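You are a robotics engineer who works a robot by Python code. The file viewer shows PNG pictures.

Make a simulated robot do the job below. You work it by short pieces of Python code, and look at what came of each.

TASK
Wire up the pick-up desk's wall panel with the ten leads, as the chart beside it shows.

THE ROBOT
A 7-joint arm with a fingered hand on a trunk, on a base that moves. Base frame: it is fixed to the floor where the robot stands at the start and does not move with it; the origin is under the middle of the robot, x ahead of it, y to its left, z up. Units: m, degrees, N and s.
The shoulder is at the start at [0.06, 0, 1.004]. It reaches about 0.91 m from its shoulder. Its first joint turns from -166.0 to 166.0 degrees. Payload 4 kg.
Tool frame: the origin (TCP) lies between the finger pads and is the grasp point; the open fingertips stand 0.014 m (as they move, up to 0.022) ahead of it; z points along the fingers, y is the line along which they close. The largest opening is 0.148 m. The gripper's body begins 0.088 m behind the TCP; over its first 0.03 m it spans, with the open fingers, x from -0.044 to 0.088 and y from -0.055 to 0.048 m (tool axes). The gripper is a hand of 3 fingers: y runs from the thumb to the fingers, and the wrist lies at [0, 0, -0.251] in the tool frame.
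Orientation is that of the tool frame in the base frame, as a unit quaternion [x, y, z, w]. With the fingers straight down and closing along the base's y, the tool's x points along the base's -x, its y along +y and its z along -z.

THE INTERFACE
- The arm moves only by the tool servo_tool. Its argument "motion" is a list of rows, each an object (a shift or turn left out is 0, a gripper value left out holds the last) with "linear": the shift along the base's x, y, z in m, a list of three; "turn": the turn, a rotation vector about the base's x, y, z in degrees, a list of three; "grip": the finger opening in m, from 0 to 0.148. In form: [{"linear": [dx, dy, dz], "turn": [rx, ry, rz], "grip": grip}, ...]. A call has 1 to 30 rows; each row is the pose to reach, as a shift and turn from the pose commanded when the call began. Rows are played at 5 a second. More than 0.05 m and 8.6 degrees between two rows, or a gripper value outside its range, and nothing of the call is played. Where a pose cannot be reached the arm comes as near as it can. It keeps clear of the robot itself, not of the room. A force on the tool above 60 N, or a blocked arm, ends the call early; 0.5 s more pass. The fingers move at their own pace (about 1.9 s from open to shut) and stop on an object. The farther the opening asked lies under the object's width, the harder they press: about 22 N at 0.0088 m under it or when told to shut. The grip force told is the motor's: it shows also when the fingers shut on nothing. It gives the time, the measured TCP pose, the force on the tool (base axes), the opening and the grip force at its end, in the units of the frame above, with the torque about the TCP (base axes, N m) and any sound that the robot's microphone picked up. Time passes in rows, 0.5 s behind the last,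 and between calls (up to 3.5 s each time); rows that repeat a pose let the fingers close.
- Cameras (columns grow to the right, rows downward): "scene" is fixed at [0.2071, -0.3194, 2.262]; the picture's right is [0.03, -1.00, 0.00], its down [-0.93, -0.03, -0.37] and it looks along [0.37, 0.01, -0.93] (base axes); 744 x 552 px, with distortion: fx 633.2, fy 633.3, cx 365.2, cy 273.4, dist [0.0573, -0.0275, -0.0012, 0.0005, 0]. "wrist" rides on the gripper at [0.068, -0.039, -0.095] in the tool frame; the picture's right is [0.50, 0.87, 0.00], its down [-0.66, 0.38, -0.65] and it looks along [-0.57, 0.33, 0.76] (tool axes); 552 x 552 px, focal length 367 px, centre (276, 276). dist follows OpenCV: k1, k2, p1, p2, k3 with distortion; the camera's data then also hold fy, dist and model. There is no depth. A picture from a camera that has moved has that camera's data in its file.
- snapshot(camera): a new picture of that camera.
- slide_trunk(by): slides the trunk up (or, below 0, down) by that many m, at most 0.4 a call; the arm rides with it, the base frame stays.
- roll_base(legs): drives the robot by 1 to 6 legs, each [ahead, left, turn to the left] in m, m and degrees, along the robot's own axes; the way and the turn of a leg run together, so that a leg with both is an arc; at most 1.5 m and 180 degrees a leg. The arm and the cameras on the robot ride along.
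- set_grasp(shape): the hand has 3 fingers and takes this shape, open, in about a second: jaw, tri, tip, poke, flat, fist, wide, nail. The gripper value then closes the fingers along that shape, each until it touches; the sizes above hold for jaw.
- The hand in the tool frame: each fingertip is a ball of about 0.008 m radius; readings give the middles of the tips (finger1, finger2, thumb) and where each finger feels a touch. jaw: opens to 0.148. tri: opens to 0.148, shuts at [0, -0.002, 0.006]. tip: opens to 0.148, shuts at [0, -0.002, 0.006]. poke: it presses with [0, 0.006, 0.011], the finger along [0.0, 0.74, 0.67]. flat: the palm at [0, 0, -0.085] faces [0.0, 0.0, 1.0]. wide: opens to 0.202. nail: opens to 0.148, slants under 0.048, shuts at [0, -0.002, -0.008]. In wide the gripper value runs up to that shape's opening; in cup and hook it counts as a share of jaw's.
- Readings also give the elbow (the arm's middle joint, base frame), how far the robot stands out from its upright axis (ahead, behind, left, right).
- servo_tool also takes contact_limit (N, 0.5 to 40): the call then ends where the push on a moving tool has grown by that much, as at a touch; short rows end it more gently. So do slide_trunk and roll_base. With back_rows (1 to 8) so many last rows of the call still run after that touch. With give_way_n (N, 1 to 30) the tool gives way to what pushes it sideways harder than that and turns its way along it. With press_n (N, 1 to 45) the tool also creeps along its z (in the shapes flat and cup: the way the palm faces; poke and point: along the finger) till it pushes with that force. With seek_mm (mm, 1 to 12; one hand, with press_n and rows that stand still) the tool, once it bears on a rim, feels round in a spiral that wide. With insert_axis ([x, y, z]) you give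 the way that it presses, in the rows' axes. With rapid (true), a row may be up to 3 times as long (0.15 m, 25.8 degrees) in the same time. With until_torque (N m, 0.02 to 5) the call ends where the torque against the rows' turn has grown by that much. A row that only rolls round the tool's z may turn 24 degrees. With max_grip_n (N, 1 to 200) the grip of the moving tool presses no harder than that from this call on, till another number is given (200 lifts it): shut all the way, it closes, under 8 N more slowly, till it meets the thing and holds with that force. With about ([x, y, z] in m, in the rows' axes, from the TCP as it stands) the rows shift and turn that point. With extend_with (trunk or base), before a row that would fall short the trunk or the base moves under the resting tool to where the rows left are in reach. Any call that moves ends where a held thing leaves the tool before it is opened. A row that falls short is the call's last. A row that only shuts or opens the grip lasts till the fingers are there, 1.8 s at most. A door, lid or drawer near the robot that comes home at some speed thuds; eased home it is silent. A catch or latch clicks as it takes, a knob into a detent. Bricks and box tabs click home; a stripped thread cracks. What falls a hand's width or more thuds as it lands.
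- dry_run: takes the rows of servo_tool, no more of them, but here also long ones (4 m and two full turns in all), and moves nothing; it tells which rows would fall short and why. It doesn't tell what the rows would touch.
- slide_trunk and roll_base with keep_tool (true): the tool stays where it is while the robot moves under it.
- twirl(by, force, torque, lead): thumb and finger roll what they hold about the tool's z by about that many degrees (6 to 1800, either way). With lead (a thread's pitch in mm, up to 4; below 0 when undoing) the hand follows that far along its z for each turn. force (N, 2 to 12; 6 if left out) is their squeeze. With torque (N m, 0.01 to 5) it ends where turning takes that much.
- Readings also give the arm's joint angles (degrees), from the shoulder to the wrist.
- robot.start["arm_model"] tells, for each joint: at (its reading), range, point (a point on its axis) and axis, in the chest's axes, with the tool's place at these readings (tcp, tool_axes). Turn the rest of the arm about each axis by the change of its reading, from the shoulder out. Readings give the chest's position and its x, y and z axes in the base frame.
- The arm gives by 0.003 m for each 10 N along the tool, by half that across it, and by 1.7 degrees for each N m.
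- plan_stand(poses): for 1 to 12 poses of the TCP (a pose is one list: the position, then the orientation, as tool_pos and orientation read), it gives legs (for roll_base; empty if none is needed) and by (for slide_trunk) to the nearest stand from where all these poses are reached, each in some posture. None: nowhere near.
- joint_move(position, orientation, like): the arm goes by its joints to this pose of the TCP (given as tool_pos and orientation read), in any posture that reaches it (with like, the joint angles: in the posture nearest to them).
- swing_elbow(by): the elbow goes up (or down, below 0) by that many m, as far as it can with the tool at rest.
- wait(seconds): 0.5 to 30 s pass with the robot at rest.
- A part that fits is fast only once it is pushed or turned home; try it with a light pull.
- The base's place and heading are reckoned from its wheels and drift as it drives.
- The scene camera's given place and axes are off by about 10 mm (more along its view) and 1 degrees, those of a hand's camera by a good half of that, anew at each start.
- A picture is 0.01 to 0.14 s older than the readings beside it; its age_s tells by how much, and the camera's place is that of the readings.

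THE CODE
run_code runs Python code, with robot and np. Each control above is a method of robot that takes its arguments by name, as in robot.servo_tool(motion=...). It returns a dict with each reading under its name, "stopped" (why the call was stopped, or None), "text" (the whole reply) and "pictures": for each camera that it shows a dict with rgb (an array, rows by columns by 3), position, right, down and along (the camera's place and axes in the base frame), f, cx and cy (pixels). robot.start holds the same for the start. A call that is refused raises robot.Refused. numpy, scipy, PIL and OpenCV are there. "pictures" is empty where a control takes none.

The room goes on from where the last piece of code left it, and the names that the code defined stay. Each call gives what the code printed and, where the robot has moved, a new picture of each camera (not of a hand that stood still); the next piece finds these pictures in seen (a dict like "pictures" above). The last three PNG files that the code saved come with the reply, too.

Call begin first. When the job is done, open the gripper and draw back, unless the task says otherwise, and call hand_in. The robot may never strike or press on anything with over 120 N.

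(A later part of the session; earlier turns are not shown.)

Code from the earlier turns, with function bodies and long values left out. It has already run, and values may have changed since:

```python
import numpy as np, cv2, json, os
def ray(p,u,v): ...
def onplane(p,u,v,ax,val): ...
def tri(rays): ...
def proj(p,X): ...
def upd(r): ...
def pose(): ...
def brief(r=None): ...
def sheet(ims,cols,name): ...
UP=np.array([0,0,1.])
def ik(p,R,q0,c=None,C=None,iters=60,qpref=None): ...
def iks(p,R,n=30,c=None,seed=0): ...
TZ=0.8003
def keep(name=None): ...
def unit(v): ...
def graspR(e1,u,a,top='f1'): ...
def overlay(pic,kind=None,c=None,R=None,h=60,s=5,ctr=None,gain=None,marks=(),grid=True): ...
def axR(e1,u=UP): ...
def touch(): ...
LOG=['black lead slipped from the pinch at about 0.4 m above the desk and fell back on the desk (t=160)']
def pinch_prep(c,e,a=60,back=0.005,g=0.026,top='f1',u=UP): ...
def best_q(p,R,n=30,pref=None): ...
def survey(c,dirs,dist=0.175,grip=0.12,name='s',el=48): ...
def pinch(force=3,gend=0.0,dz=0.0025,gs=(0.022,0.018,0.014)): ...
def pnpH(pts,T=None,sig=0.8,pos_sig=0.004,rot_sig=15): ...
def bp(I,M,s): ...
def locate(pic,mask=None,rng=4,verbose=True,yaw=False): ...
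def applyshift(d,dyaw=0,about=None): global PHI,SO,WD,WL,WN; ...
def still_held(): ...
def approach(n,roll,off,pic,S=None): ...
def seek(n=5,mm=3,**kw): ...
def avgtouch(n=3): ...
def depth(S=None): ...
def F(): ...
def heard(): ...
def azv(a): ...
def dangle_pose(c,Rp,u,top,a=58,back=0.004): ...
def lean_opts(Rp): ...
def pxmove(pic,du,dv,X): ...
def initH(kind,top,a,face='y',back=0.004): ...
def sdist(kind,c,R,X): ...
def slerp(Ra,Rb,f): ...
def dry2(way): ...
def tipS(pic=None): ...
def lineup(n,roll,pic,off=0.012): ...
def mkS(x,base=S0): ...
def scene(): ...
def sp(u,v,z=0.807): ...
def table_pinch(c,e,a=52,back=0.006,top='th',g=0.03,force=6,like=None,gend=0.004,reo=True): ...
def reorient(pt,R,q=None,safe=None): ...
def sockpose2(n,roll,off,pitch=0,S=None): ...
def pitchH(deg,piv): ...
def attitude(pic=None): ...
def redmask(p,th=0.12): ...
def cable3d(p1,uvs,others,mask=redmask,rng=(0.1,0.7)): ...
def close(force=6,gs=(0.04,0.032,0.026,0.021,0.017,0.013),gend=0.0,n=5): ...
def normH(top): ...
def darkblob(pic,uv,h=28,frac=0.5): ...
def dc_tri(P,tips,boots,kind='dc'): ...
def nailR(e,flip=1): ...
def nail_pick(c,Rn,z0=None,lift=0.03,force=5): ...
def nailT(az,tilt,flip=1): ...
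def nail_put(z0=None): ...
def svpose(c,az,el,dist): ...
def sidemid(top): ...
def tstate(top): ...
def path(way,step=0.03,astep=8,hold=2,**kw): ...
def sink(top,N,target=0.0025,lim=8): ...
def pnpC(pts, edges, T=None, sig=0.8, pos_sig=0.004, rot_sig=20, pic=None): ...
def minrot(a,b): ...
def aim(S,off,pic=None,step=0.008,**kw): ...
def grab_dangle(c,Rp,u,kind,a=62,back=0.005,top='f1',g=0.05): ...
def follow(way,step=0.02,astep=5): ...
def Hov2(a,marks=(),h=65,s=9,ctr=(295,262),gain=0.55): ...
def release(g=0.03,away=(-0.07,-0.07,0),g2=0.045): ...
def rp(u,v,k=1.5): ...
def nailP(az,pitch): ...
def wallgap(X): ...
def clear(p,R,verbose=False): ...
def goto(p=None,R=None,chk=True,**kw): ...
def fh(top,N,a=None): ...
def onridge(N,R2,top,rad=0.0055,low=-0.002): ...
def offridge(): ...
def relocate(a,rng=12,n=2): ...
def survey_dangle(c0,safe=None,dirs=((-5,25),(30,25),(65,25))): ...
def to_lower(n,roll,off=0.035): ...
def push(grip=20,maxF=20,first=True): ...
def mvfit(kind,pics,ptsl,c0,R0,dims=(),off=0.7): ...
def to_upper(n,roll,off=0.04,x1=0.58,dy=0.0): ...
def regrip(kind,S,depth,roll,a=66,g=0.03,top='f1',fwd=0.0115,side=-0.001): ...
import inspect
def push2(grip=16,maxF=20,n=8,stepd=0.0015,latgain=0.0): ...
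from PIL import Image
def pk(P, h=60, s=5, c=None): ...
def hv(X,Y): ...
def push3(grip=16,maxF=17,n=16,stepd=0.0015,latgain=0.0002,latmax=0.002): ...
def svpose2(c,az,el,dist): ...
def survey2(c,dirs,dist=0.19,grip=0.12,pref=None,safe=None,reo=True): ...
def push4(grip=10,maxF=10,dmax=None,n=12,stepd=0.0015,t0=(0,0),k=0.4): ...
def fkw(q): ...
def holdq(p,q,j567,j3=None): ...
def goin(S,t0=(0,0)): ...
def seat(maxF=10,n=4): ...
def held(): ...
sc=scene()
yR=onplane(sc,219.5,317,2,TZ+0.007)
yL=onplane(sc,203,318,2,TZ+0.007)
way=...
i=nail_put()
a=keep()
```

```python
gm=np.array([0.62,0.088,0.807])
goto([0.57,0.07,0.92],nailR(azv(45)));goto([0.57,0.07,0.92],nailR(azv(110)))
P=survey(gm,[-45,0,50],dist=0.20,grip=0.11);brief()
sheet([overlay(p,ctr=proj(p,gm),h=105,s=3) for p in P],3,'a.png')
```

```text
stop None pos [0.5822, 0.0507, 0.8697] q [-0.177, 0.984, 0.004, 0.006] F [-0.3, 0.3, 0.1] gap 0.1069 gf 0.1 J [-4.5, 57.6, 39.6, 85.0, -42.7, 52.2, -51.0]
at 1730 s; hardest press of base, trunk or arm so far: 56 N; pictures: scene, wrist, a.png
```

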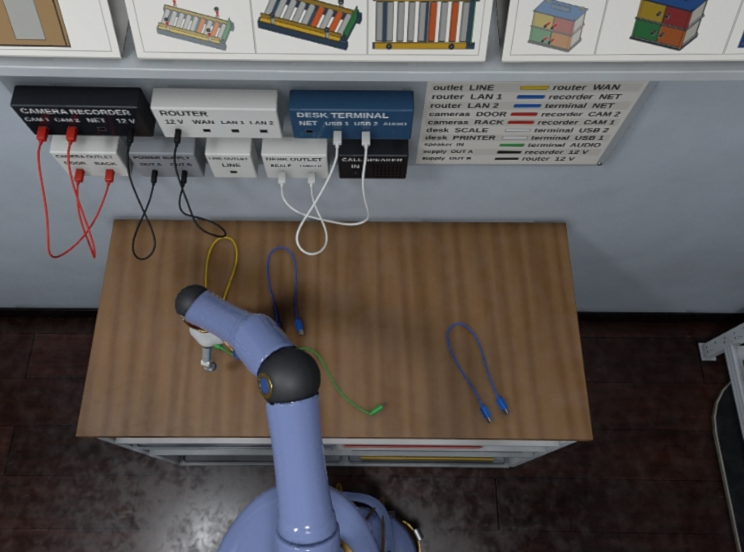

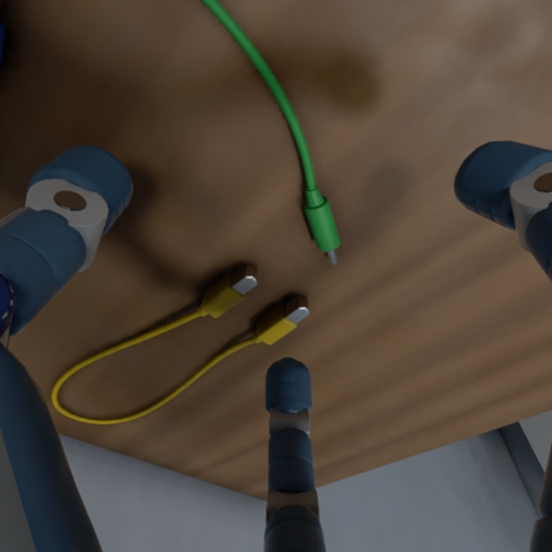

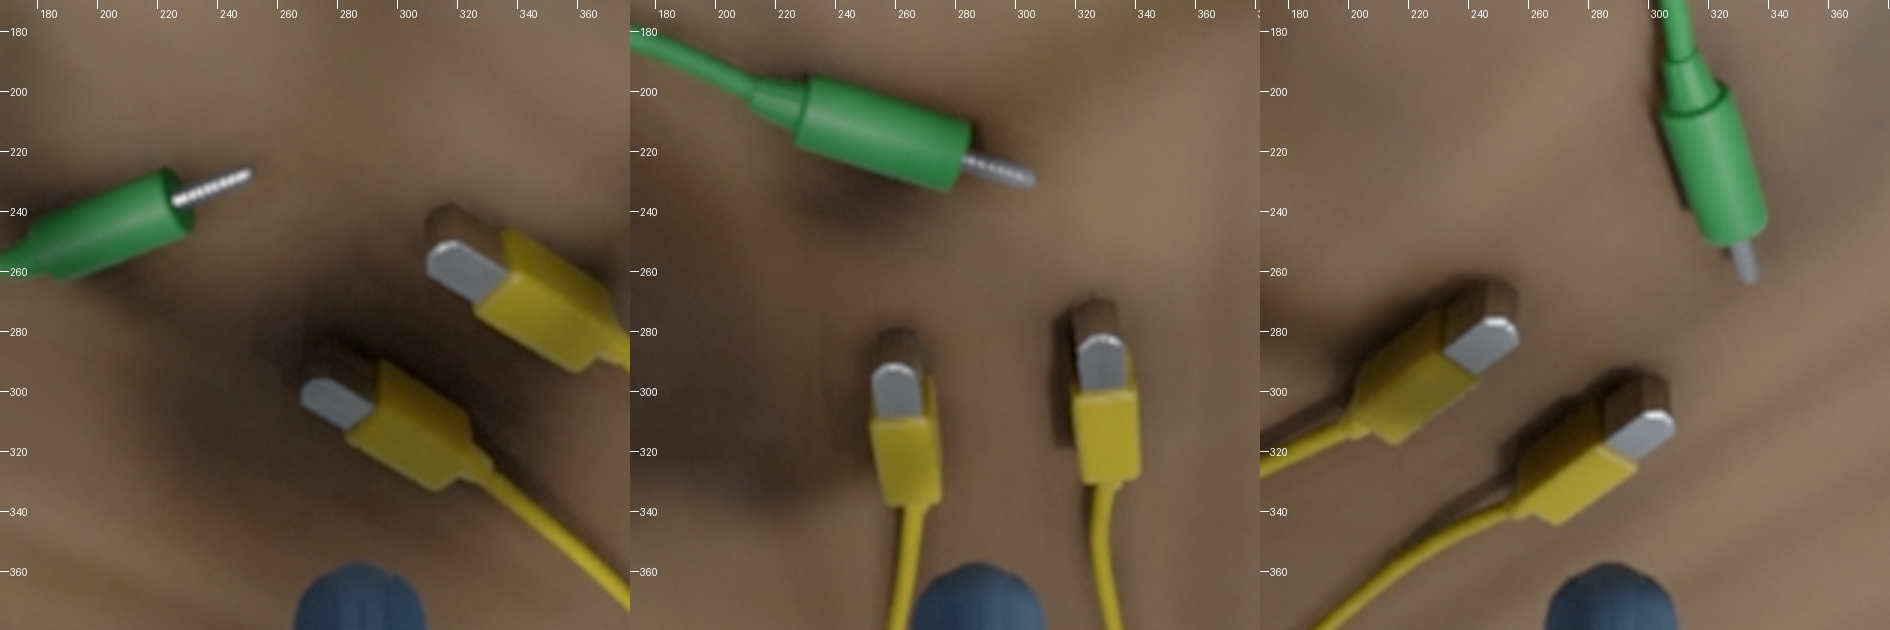

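```python
f=pk(P,h=105,s=3,c=gm)
def t3(*xy): return tri([ray(p,*f(i,*x)) for i,(p,x) in enumerate(zip(P,xy))])
A_,e1=t3((361,422),(899,420),(1459,367));B_,e2=t3((453,480),(913,504),(1378,432));print(A_,B_,np.round(e1,4),np.round(e2,4))
A2,e1=t3((495,293),(1103,393),(1618,456));B2,e2=t3((593,358),(1113,481),(1541,515));print(A2,B2,np.round(e1,4),np.round(e2,4))
eB=unit((A_-B_)*[1,1,0]);print('ridge az',np.degrees(np.arctan2(-eB[1],-eB[0])))
c,e=dc_tri(P,[f(0,247,174),f(1,1028,180),f(2,1749,276)],[f(0,0,268),f(1,752,95),f(2,1682,62)],'jack');print(c,e)
R1=graspR(e*[1,1,0],UP,50,'f1');R2=graspR(-eB,UP,62,'f1')
for q in [l[1] for l in iks(c,R1,40) if abs(l[1][2])<50][:10]:
    qq=q.copy();s=''
    for t in np.linspace(0.1,1,10):
        qq,er,_=ik(c+(A_+[0,0,0.01]-c)*t,slerp(R1,R2,t),qq)
    print(q.round(0),qq.round(0),round(er,4))
```

```text
[0.6406 0.079  0.8138] [0.6644 0.0811 0.815 ] [0.0001 0.0001 0.0002] [0.0002 0.0001 0.0001]
[0.6337 0.1172 0.8136] [0.6569 0.1207 0.815 ] [0.0001 0.0003 0.0004] [0.0002 0.0003 0.0002]
ridge az 5.013200736047287
tip [0.5907 0.1014 0.8058] boot [0.5733 0.058  0.808 ] len 0.0468 err [0.0003 0.0002 0.0001] [0.0011 0.0004 0.0008] az 68.1
[0.5812 0.0778 0.807 ] [ 0.3721  0.927  -0.0462]
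[   3.   62.   22.  109.  123.   28. -123.] [-97. 108. -72. 105. 154.  22.  13.] 0.0001
[   8.   65.   29.  109.  126.   23. -131.] [-97. 108. -72. 105. 154.  22.  13.] 0.0001
[ -22.   59.   -7.  109.  122.   48. -103.] [-97. 108. -72. 105. 154.  22.  13.] 0.0001
[  6.  64.  26. 109. -56. -25.  53.] [-25.  67.  21. 105.  39. -65.  37.] 0.0001
[ 14.  68.  36. 109. -48. -18.  38.] [-18.  69.  28. 105.  36. -69.  31.] 0.0001
[   8.   65.   29.  109.  126.   23. -131.] [-97. 108. -72. 105. 154.  22.  13.] 0.0001
[   2.   62.   22.  109.  123.   29. -123.] [-97. 108. -72. 105. 154.  22.  13.] 0.0001
[  -6.   60.   12.  109.  121.   35. -115.] [-97. 108. -72. 105. 154.  22.  13.] 0.0001
[ -1.  61.  18. 109. -58. -31.  60.] [-29.  65.  15. 105.  41. -62.  41.] 0.0001
[-16.  59.   0. 109. -58. -43.  73.] [-42.  64.   1. 105.  44. -54.  51.] 0.0
at 1730 s; hardest press of base, trunk or arm so far: 56 N; pictures: none, as the robot has not moved
```

```python
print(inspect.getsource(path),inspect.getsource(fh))
e=unit(e*[1,1,0]);c[2]=TZ+0.006
p=c+R1.apply([0,0,-0.01])+[0,0,0.07]
reorient(p,R1,np.array([-16,59,0,109,-58,-43,73.]),safe=[0.56,0.03,0.99])
goto(p,R1,grip=0.028,max_grip_n=200)
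pg,R=pinch_prep(c,e,a=50,back=0.006,g=0.028,top='f1');a=keep();brief()
overlay(a,'jack',c,axR(e),h=65,s=8,ctr=(290,262),gain=0.6).save('a.png')
N=A_+eB*0.004
print(dry2([(pose()[0]+[0,0,0.012],R1),(N+[0,0,0.02],R2)]))
```

```text
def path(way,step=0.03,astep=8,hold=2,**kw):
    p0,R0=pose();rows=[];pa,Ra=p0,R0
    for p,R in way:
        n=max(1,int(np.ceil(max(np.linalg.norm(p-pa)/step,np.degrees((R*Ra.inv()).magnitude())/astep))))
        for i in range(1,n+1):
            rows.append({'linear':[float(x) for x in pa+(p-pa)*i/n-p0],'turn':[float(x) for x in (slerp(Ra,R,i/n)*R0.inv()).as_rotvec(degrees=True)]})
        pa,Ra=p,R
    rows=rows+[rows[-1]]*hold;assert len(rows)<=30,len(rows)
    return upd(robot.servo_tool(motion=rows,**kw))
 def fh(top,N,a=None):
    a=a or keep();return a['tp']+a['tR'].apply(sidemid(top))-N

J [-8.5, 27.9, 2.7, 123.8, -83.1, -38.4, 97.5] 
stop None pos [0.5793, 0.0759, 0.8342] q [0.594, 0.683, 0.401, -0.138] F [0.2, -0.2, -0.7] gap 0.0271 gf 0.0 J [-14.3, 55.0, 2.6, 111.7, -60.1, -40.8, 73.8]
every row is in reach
at 1738 s; hardest press of base, trunk or arm so far: 56 N; pictures: scene, wrist, a.png
```

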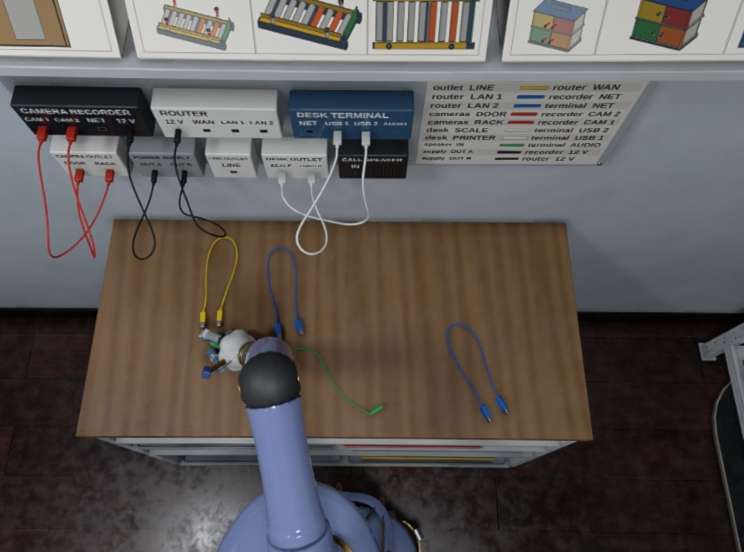

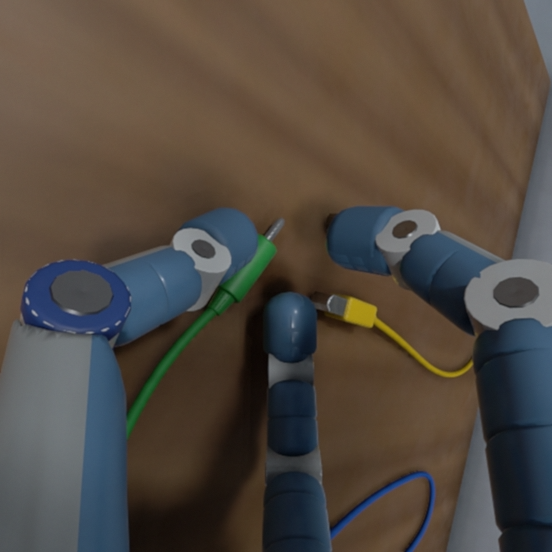

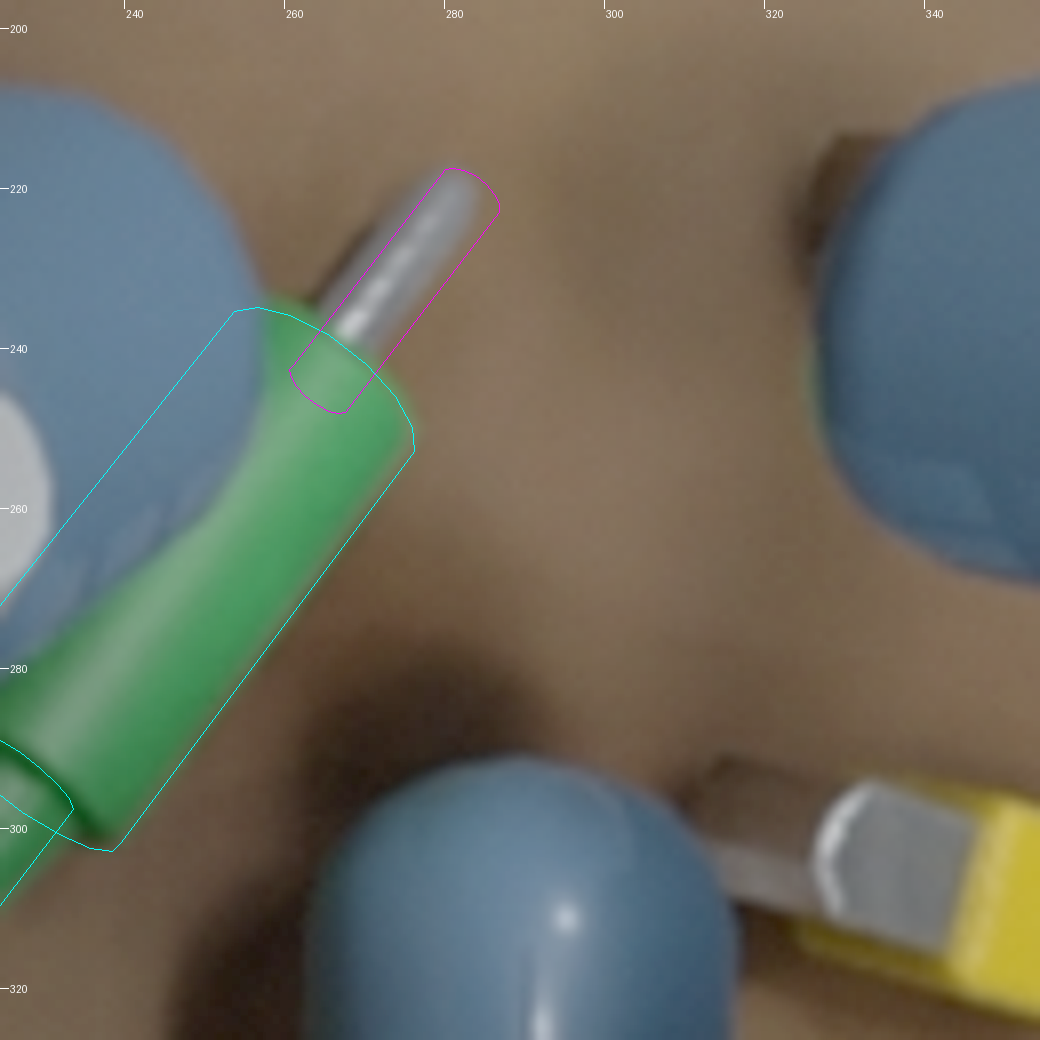

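```python
i1,i2=pinch(3,0.004,dz=0.003,gs=np.linspace(0.024,0.012,4))
ims=onridge(N,R2,'f1',0.0057)
sheet([overlay(x,h=80,s=3,ctr=(290,265),gain=0.6) for x in [i1,i2]+ims],4,'a.png');brief();touch()
```

```text
tips [[0.0192, 0.0104, 0.0061], [-0.0186, 0.0111, 0.006], [0.0, -0.0207, 0.006]] touch [None, None, [-0.0047, -0.0229, 0.0157]] gap 0.0276 gf 0.0 F [-0.6, 0.3, 0.3] None stop stopped in row 10: the force on the tool changed by as much as was asked; the commanded pose now lies on the row's line, as far along as the tool got
tips [[0.0123, 0.0072, 0.004], [-0.0114, 0.0071, 0.0048], [0.0003, -0.0164, 0.0048]] touch [None, [-0.0105, -0.0002, 0.0061], [-0.0042, -0.0099, 0.0064]] gap 0.0189 gf 2.9 F [-0.3, 0.3, 0.5] [-0.33, 0.06, 0.4] stop None
stopped in row 10: the held thing left the tool; the commanded pose is now the measured one (False, False) 1745.7
stop stopped in row 10: the held thing left the tool; the commanded pose is now the measured one pos [0.6222, 0.0775, 0.8378] q [0.781, 0.387, 0.488, 0.041] F [-0.4, -0.1, 0.3] gap 0.0073 gf 3.3 J [-35.7, 57.8, 0.0, 115.4, 17.5, -52.0, 56.5]
tips [[0.0107, 0.0082, 0.0054], [-0.0093, 0.0049, 0.0056], [0.0, -0.0119, 0.0056]] touch None gap 0.0073 gf 3.3 F [-0.4, -0.1, 0.3] None stop stopped in row 10: the held thing left the tool; the commanded pose is now the measured one
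at 1746 s; hardest press of base, trunk or arm so far: 56 N; pictures: scene, wrist, a.png
```

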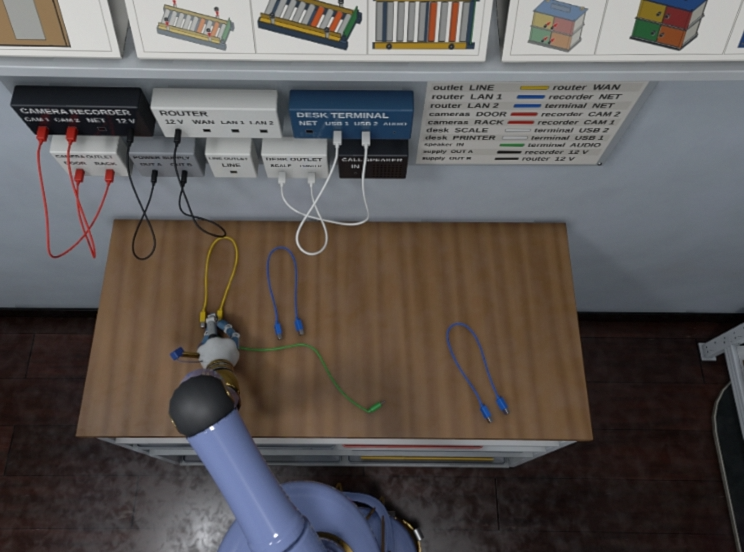

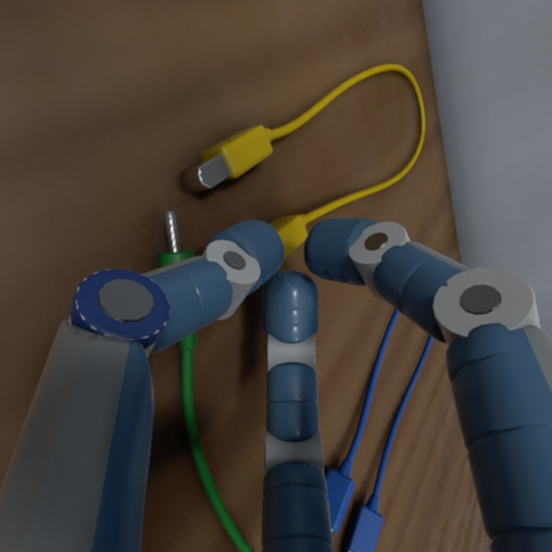

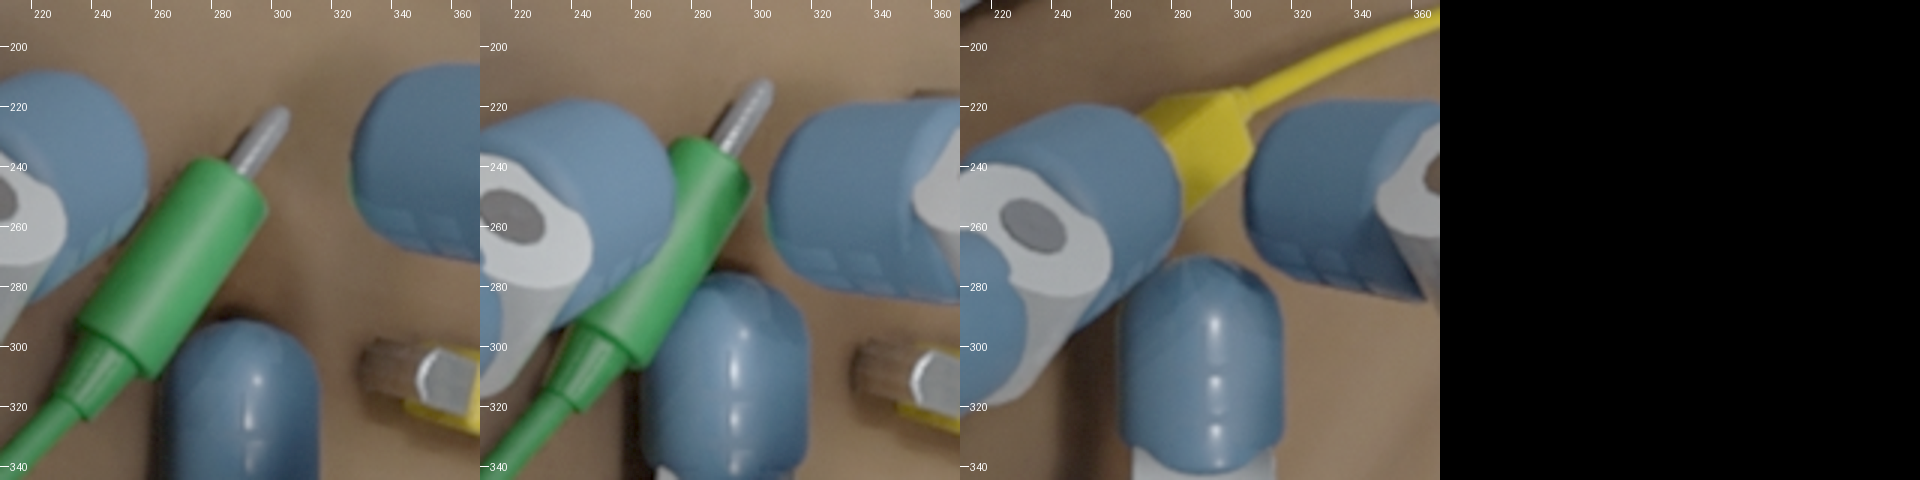

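```python
LOG.append('green plug slipped from the pinch 2 cm above the desk (t=1745)')
p,R=pose();goto(p+[-0.02,0,0.10],R,grip=0.1,max_grip_n=200)
gm=np.array([0.61,0.085,0.807])
p,R=svpose(gm,-20,48,0.2);q=best_q(p,R,pref=[-20,50,0,90,0,45,20]);print(q)
reorient(p,R,q,safe=[0.55,0.06,0.97])
P=survey(gm,[-20,50],dist=0.20,grip=0.11);brief()
sheet([overlay(p,ctr=proj(p,gm),h=105,s=4) for p in P],2,'a.png')
sc=scene();print(onplane(sc,230,437,2,TZ),onplane(sc,400,438,2,TZ))
```

```text
[-35.4882  53.1247   0.7935  79.3148  -1.9538  47.1941  -0.9449]
J [-31.7, 37.2, 1.4, 89.1, -2.1, 53.2, -4.4] 
stop None pos [0.5724, 0.0475, 0.868] q [-0.175, 0.984, 0.004, 0.006] F [-0.5, -0.2, 0.6] gap 0.1092 gf 0.1 J [-17.4, 50.7, 18.4, 87.7, -20.3, 44.1, -64.2]
[0.3747 0.0298 0.8003] [ 0.3914 -0.3533  0.8003]
at 1755 s; hardest press of base, trunk or arm so far: 56 N; pictures: scene, wrist, a.png
```

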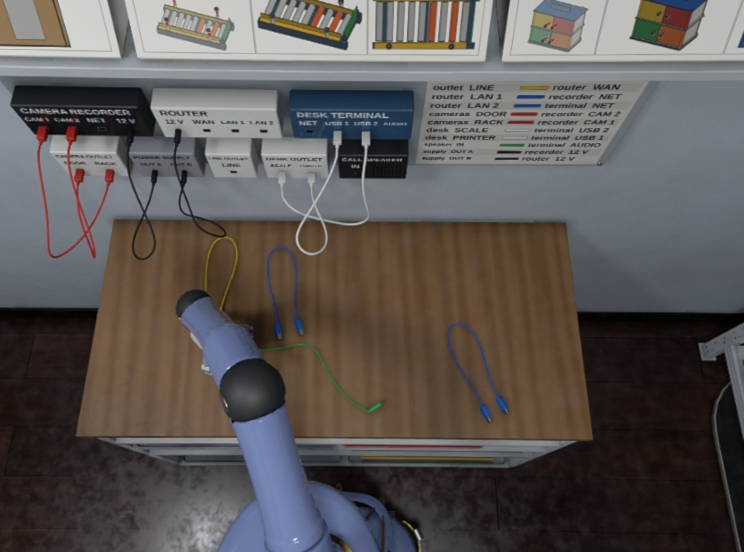

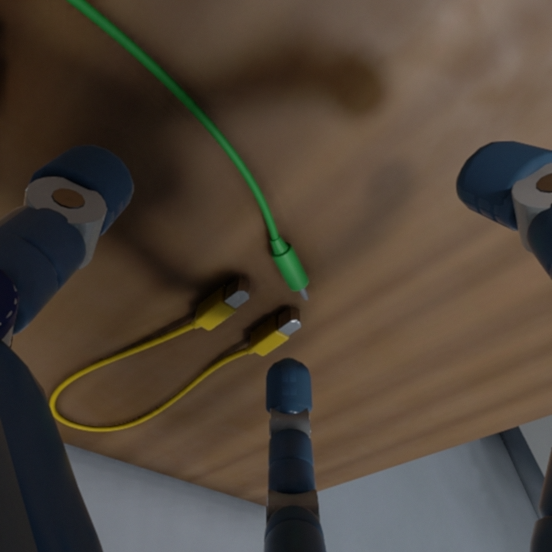

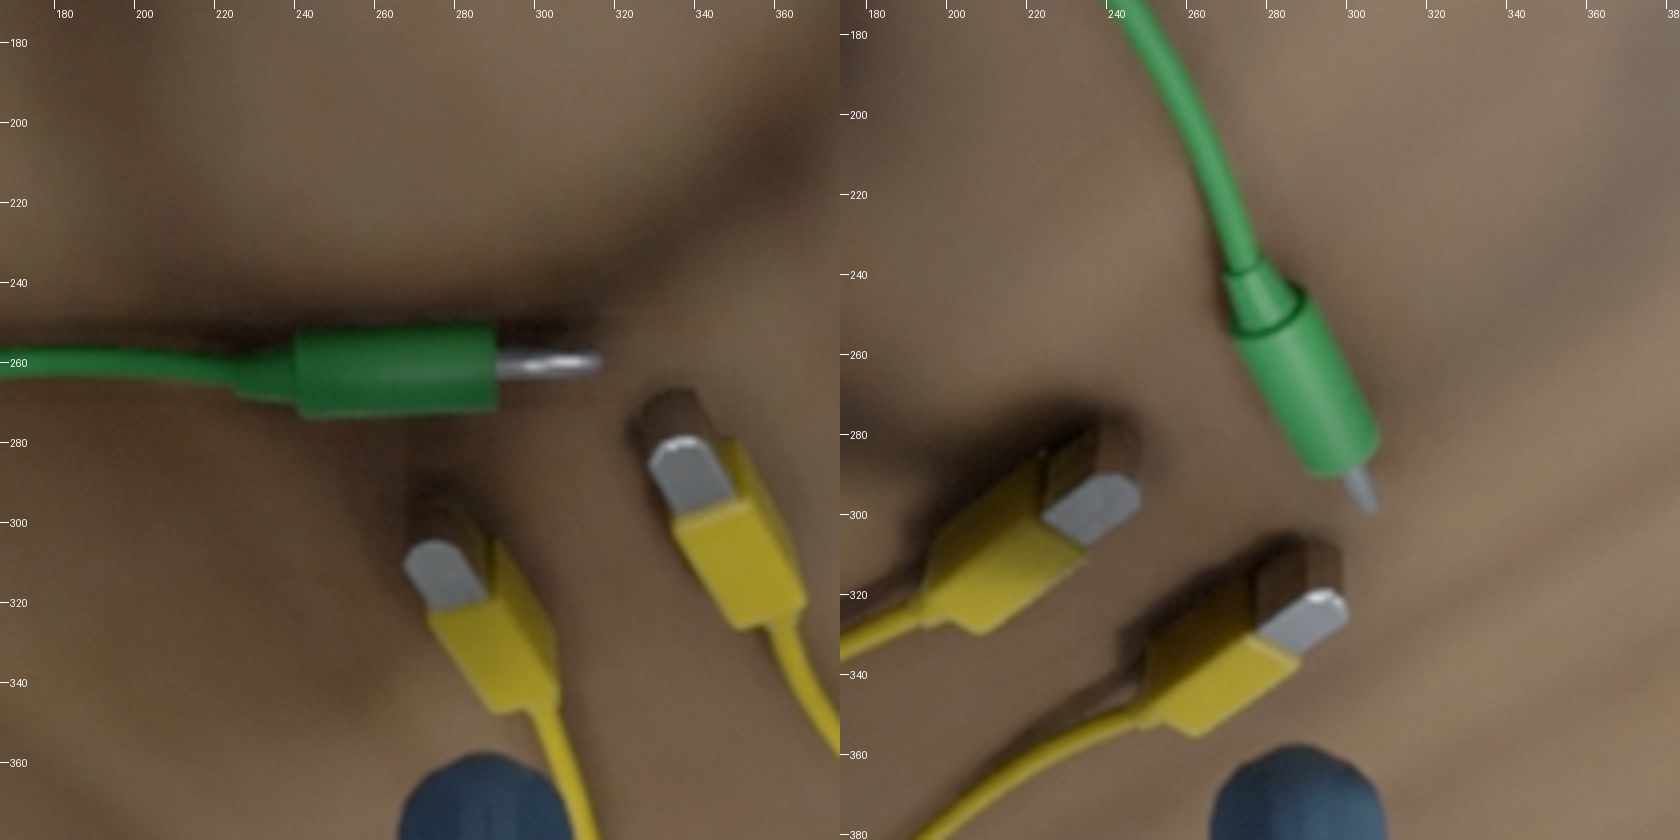

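```python
gm=onplane(sc,375,407,2,TZ+0.006)+[0,-0.012,0];print(gm)
p,R=pose();goto(p+[0,-0.03,0.06],R)
P=survey(gm,[-60,-130,-175],dist=0.20,grip=0.11);brief()
sheet([overlay(p,ctr=proj(p,gm),h=80,s=4) for p in P],3,'a.png')
```

```text
[ 0.4566 -0.3058  0.8063]
stop None pos [0.5093, -0.3054, 0.8668] q [0.977, -0.213, -0.009, 0.001] F [0.0, 0.3, 0.5] gap 0.1092 gf 0.1 J [-15.3, 40.2, -33.6, 119.1, 40.1, 33.5, 69.7]
at 1767 s; hardest press of base, trunk or arm so far: 56 N; pictures: scene, wrist, a.png
```

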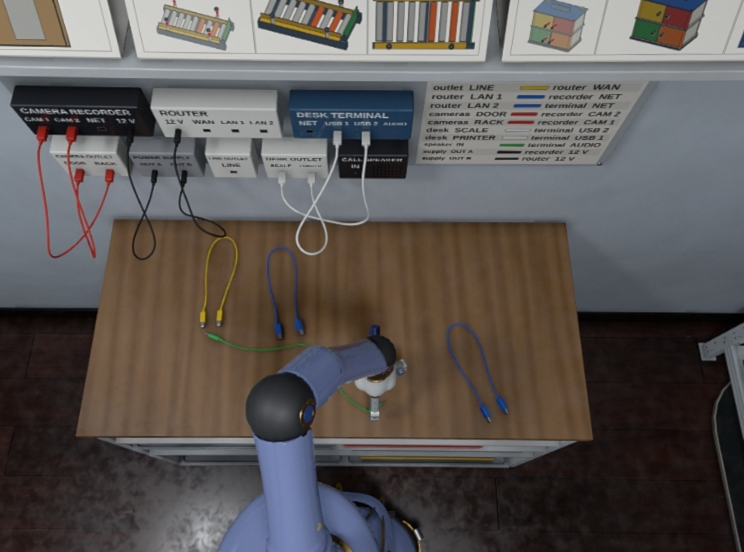

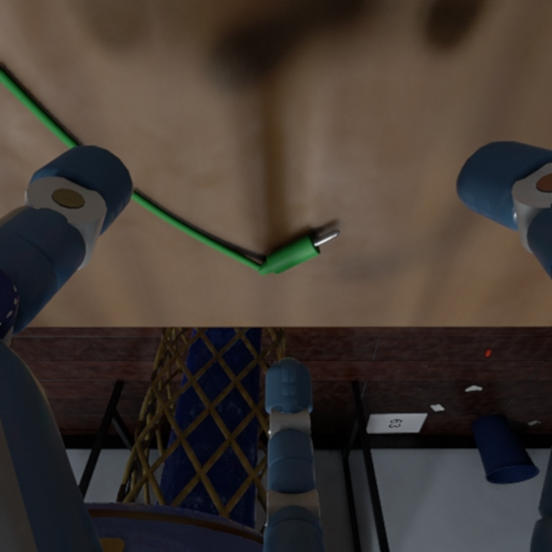

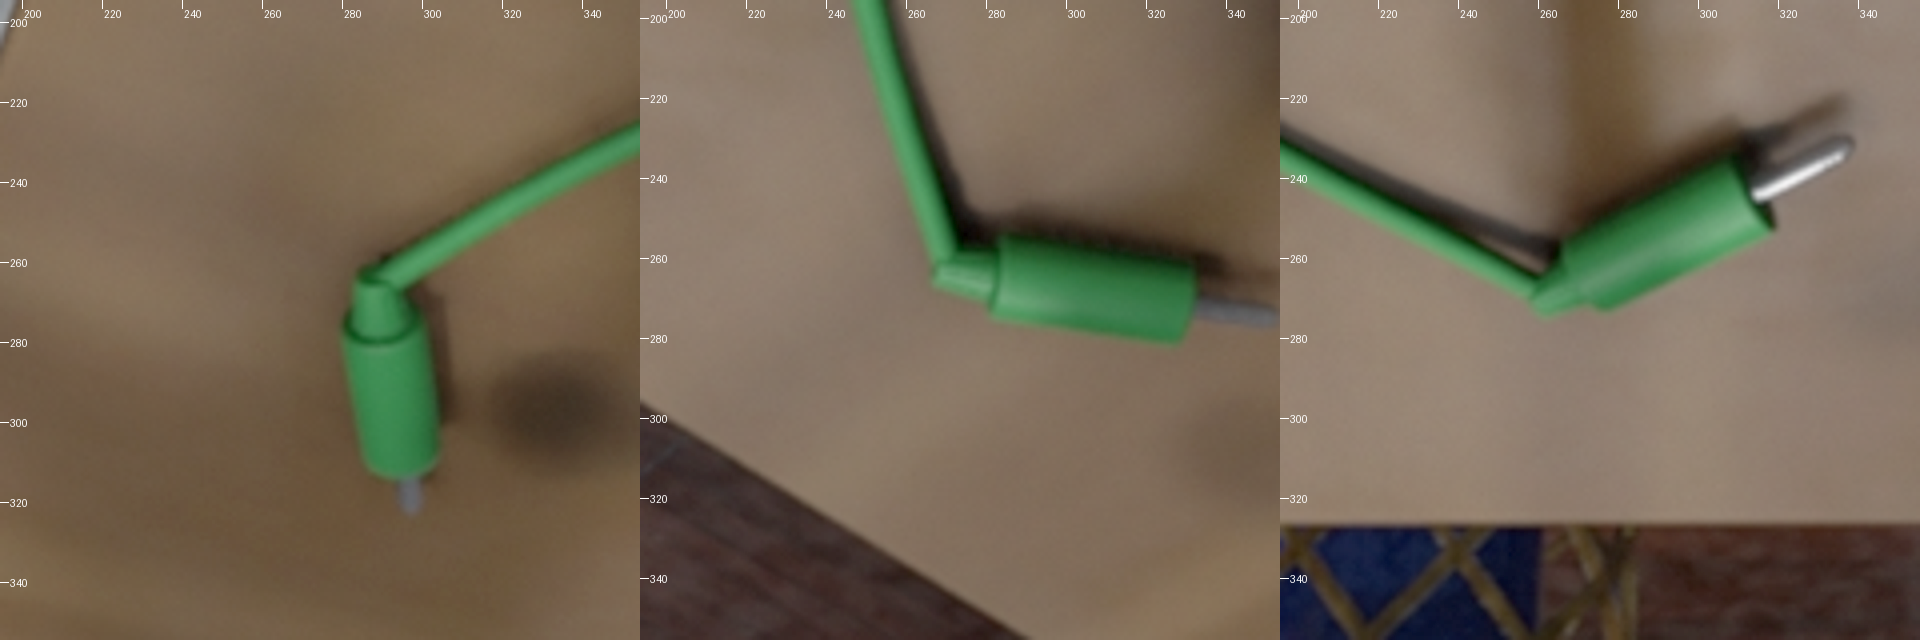

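```python
f=pk(P,h=80,s=4,c=gm)
c,e=dc_tri(P,[f(0,411,507),f(1,1275,318),f(2,1845,147)],[f(0,374,274),f(1,938,272),f(2,1540,302)],'jack');print(c,e)
e=unit(e*[1,1,0]);Rn=nailR(e)
goto([c[0],c[1],0.89],Rn,grip=0.05);brief()
upd(robot.set_grasp(shape='nail'));upd(robot.servo_tool(motion=[{'grip':0.022}]*6,max_grip_n=200))
i1,i2,i3=nail_pick(c+e*0.001,Rn,lift=0.015)
goto(None,nailR(azv(-100)),astep=4);i4=keep();held()
sheet([overlay(x,h=120,s=2,ctr=(290,290),gain=0.6) for x in (i1,i2,i3,i4)],4,'a.png');brief()
```

```text
tip [ 0.4884 -0.3331  0.8056] boot [ 0.4591 -0.2969  0.8053] len 0.0466 err [0.0002 0.0005 0.0004] [0.0007 0.0006 0.0002] az -51.0
[ 0.4724 -0.3134  0.8054] [ 0.6292 -0.7772  0.0057]
stop None pos [0.4705, -0.3143, 0.8889] q [0.903, -0.431, 0.002, 0.003] F [-0.1, 0.9, -0.6] gap 0.0506 gf 0.1 J [-21.2, 35.1, -42.0, 127.5, 44.5, 32.8, 88.4]
z 0.005694474342330169 None
tips [[0.0174, 0.0099, -0.0084], [-0.0162, 0.0089, -0.0083], [-0.0001, -0.0193, -0.0087]] touch None gap 0.0212 gf 0.1 F [0.0, -0.1, 0.3] [0.17, 0.07, 0.03] stop None
z 0.0027000000000000357
tips [[0.0113, 0.0069, -0.0076], [-0.0097, 0.007, -0.0088], [0.0003, -0.0163, -0.0078]] touch [[0.0089, 0.0016, -0.0042], [-0.008, 0.0008, -0.0028], [-0.0009, -0.0108, -0.0061]] gap 0.0132 gf 5.2 F [-0.7, -0.5, 3.3] [-0.39, -0.57, 2.9] stop None
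z 0.0009000000000000119
tips [[0.0113, 0.0069, -0.0076], [-0.0097, 0.0074, -0.0078], [0.0003, -0.0163, -0.0078]] touch [[0.0094, 0.001, -0.004], [-0.0092, -0.0004, -0.0031], [-0.0011, -0.0108, -0.0053]] gap 0.0125 gf 3.9 F [0.9, -0.3, -0.2] None stop None
[[8.8, 1.5, -3.6], [-9.2, 0.1, -3.1], [-3.6, -10.3, -4.7]] 0.0126 4.7 [-17.1, 47.8, -37.2, 126.2, 66.8, 29.1, 118.2]
stop None pos [0.4704, -0.3167, 0.814] q [-0.644, 0.765, 0.0, 0.0] F [-0.2, -0.4, 1.0] gap 0.0126 gf 4.7 J [-17.1, 47.8, -37.2, 126.2, 66.8, 29.1, 118.2]
at 1785 s; hardest press of base, trunk or arm so far: 56 N; pictures: scene, wrist, a.png
```

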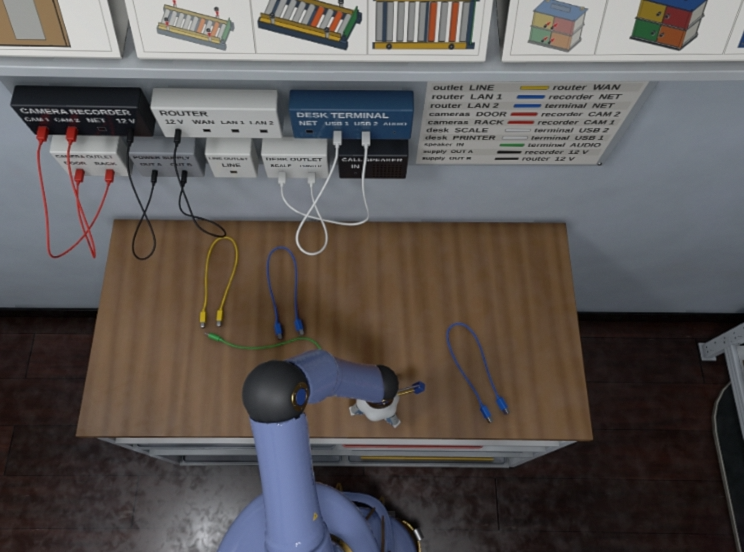

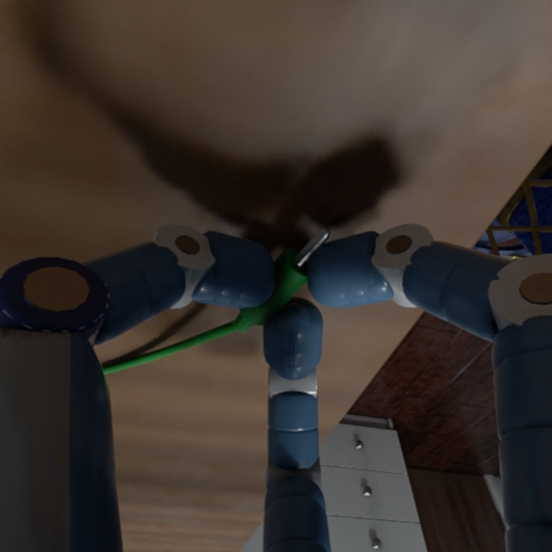

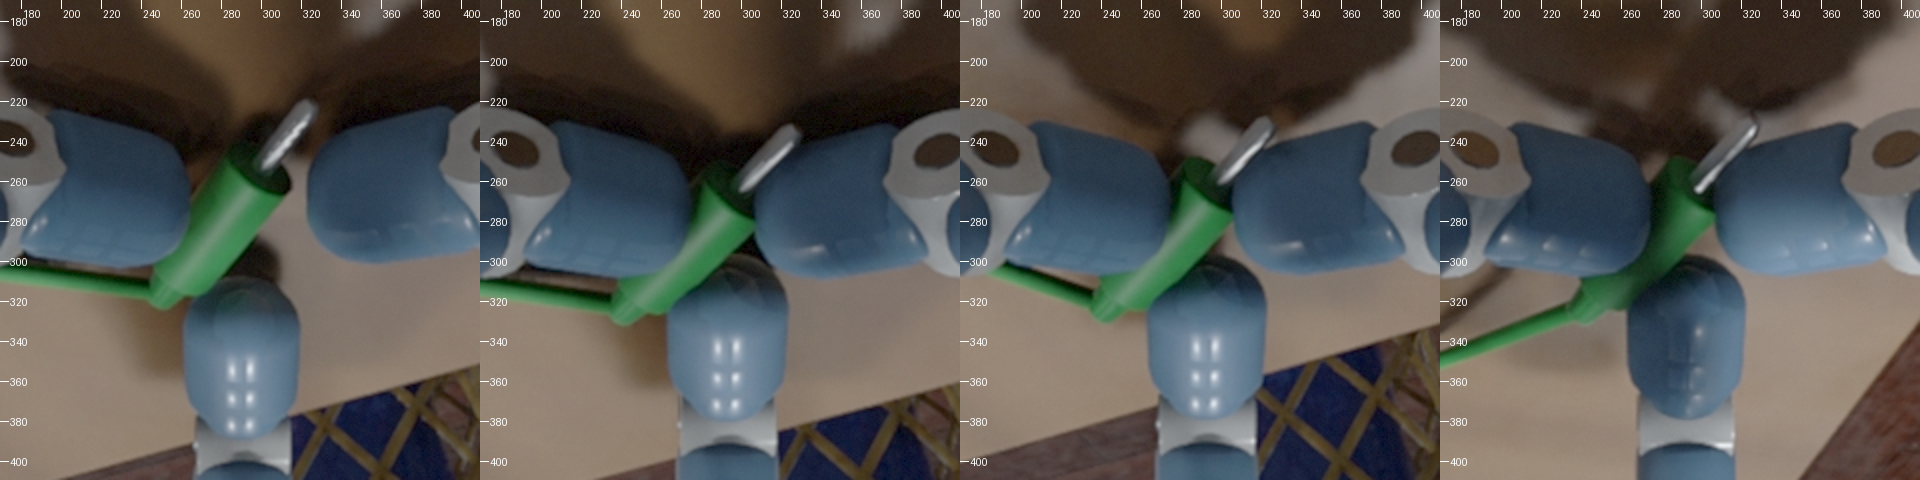

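```python
way=[(np.array([0.46,-0.30,0.92]),nailR(azv(-90))),(np.array([0.47,-0.24,1.10]),nailR(azv(-40))),(np.array([0.50,-0.16,1.26]),nailR(azv(30))),(np.array([0.52,-0.12,1.33]),nailR(azv(90)))]
print(dry2(way));follow(way,step=0.02,astep=6);held()
```

```text
would fall short: row 16 (row 16: joint 6, 7 at its end (1 is at the shoulder); short by 0.011 m and 171.0 degrees; another posture of the arm reaches the last pose; with extend_with the robot looks for a place from which the rows are in reach)
[[9.2, 2.5, -5.1], [-8.4, -0.6, -2.6], [-2.0, -10.6, -3.7]] 4.8 0.0135 [-0.5 -0.7  0.9]
[[8.0, 1.9, -5.1], [-9.8, 0.5, -3.2], [-2.8, -10.2, -4.0]] 4.5 0.0135 [-0.8  0.4 -0.8]
[[8.5, 0.7, -4.3], [-10.1, -0.3, -3.8], [-1.5, -10.1, -2.7]] 4.8 0.0126 [-0.5 -0.2 -1.1]
[[9.0, 0.5, -4.9], [-10.0, -0.2, -3.5], [-1.8, -9.9, -3.3]] 5.0 0.0125 [-0.4  0.1 -0.5]
[[9.0, 0.5, -4.9], [-10.0, -0.2, -3.5], [-1.8, -9.9, -3.3]] 0.0125 5.0 [-46.9, 17.0, -48.1, 61.1, 12.8, 106.8, 5.9]
at 1795 s; hardest press of base, trunk or arm so far: 56 N; pictures: scene, wrist
```

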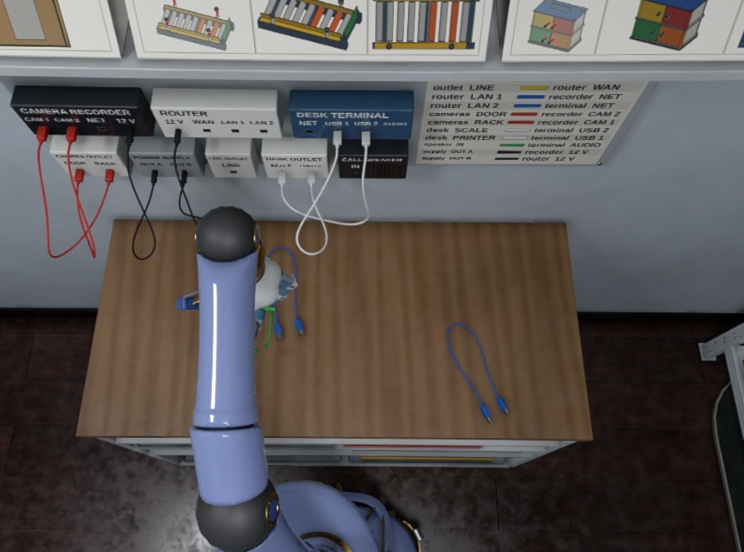

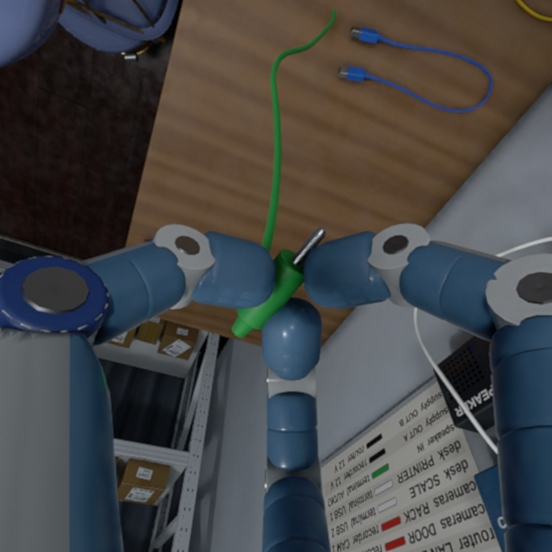

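```python
way=[(np.array([0.52,-0.22,1.335]),nailR(azv(90))),(np.array([0.49,-0.20,1.26]),nailR(azv(90))),(np.array([0.42,-0.08,1.05]),nailR(azv(70))),(np.array([0.44,0.02,0.92]),nailR(azv(35))),(np.array([0.52,0.06,0.84]),nailR(azv(12))),(np.array([0.584,0.075,0.817]),nailR(azv(8)))]
print(dry2(way));follow(way,step=0.02,astep=6);held()
```

```text
every row is in reach
[[9.6, 1.6, -4.5], [-9.9, 0.4, -3.2], [-1.4, -11.2, -4.0]] 5.2 0.0125 [-0.2  1.1 -0.5]
[[9.1, 1.2, -4.8], [-9.5, 0.1, -2.8], [-3.3, -9.8, -2.7]] 4.9 0.0126 [-0.7  0.1  0.1]
[[9.3, 1.2, -5.4], [-9.5, 1.1, -2.4], [-2.3, -9.9, -2.5]] 5.4 0.0126 [-0.1  0.8 -0.7]
[[9.7, 0.8, -5.5], [-8.7, 0.0, -3.3], [-3.7, -9.8, -3.4]] 4.7 0.0126 [-0.4  0.3  0.3]
[[8.4, 2.5, -3.9], [-8.2, -0.5, -2.7], [-3.4, -9.8, -3.5]] 4.9 0.0126 [1.3 0.6 0.1]
[[6.9, 3.6, -3.0], [-7.6, 1.0, -2.8], [-2.9, -10.4, -4.6]] 5.2 0.0126 [ 0.2 -0.8  0.5]
[[6.9, 3.6, -3.0], [-7.6, 1.0, -2.8], [-2.9, -10.4, -4.6]] 0.0126 5.2 [-51.2, 64.0, -32.3, 78.0, 39.7, 49.3, 91.4]
at 1810 s; hardest press of base, trunk or arm so far: 56 N; pictures: scene, wrist
```

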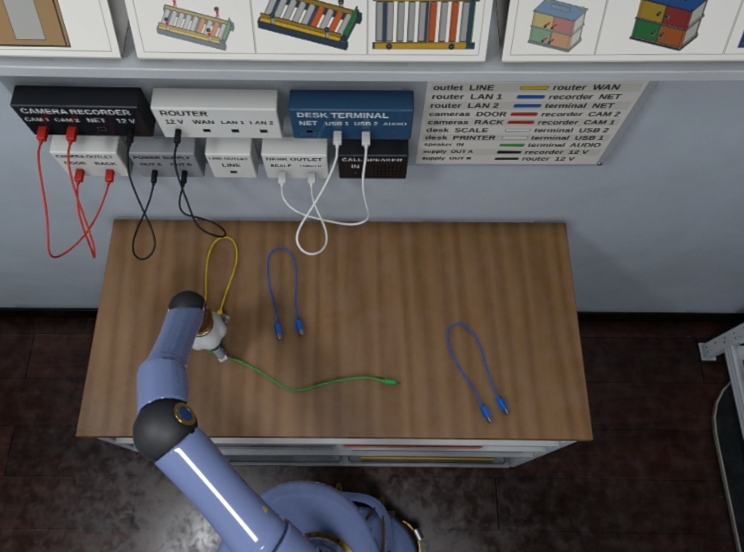

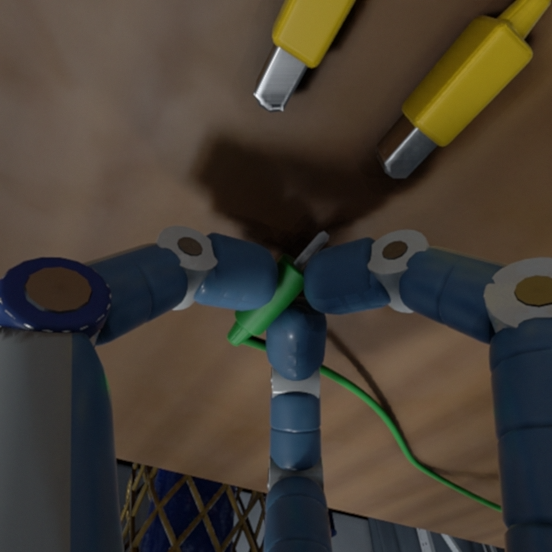

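```python
goto([0.582,0.105,0.815],None,step=0.01);goto([0.586,0.075,0.813],None,step=0.01)
i=nail_put();a=keep();upd(robot.set_grasp(shape='jaw'));brief()
r=upd(robot.servo_tool(motion=[{'grip':0.1}]*3,max_grip_n=200))
Image.fromarray(np.hstack([i['rgb'],a['rgb']])).save('a.png')
```

```text
z 0.0047000000000000375
stop None pos [0.5845, 0.0749, 0.8651] q [0.997, 0.071, 0.002, 0.001] F [-0.1, -0.1, -0.5] gap 0.1426 gf 0.0 J [-52.3, 58.7, -34.1, 79.3, 36.5, 53.1, 93.0]
at 1823 s; hardest press of base, trunk or arm so far: 56 N; pictures: scene, wrist, a.png
```

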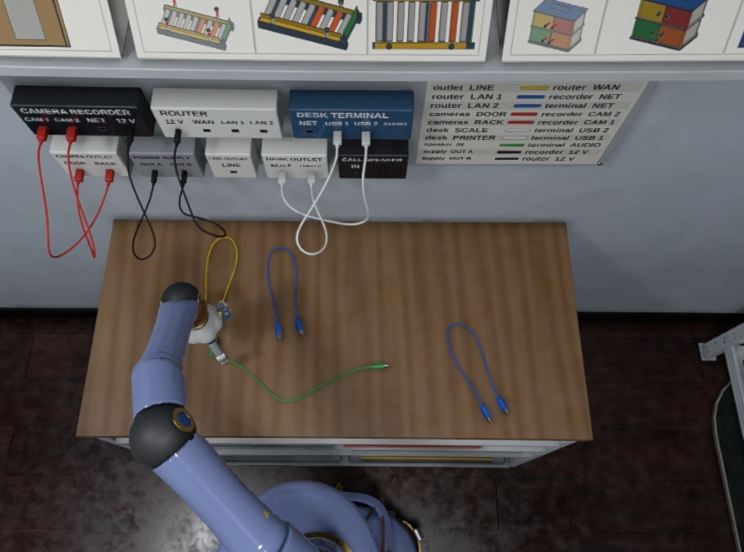

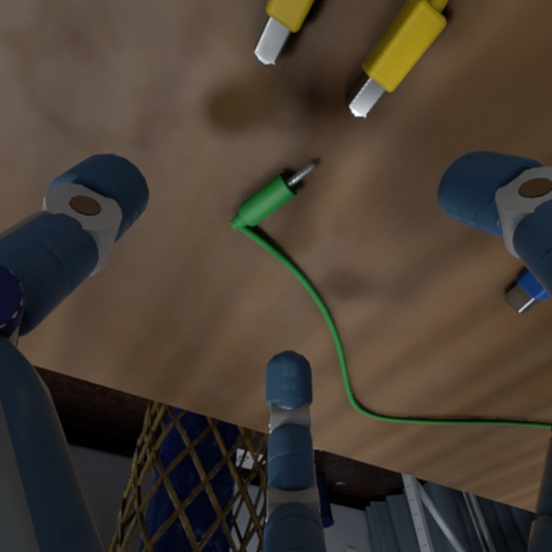

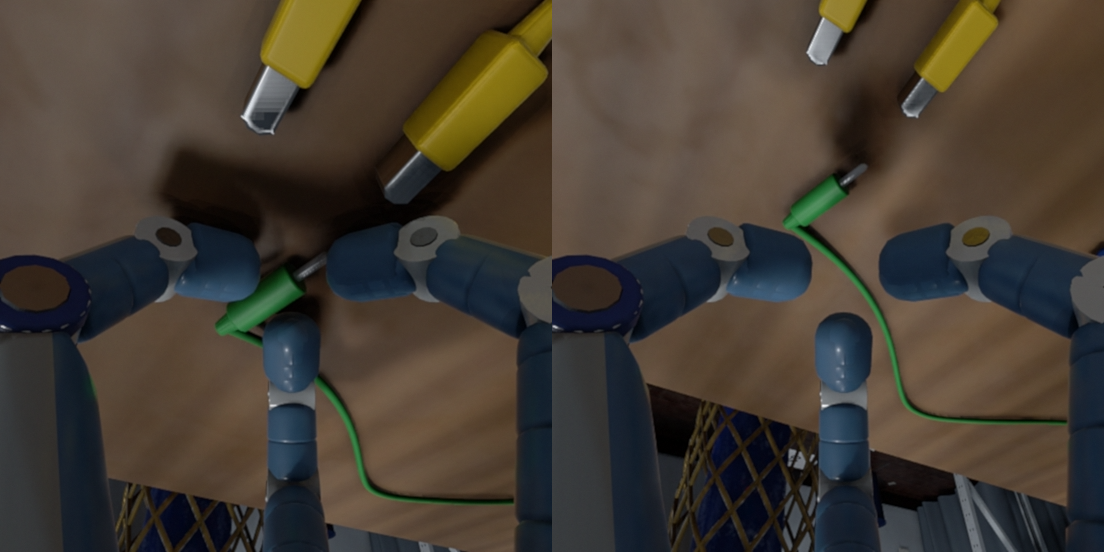

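```python
gm=np.array([0.605,0.078,0.807])
goto([0.57,0.07,0.90],nailR(azv(70)));goto([0.57,0.07,0.90],nailR(azv(110)))
P=survey(gm,[-45,0,50],dist=0.20,grip=0.11);brief()
sheet([overlay(p,ctr=proj(p,gm),h=105,s=3) for p in P],3,'a.png')
```

```text
stop None pos [0.5661, 0.0417, 0.8695] q [-0.175, 0.985, 0.004, 0.004] F [-0.3, 0.5, 0.0] gap 0.1074 gf 0.0 J [-23.3, 48.4, 9.3, 89.8, -9.9, 42.0, -71.3]
at 1834 s; hardest press of base, trunk or arm so far: 56 N; pictures: scene, wrist, a.png
```

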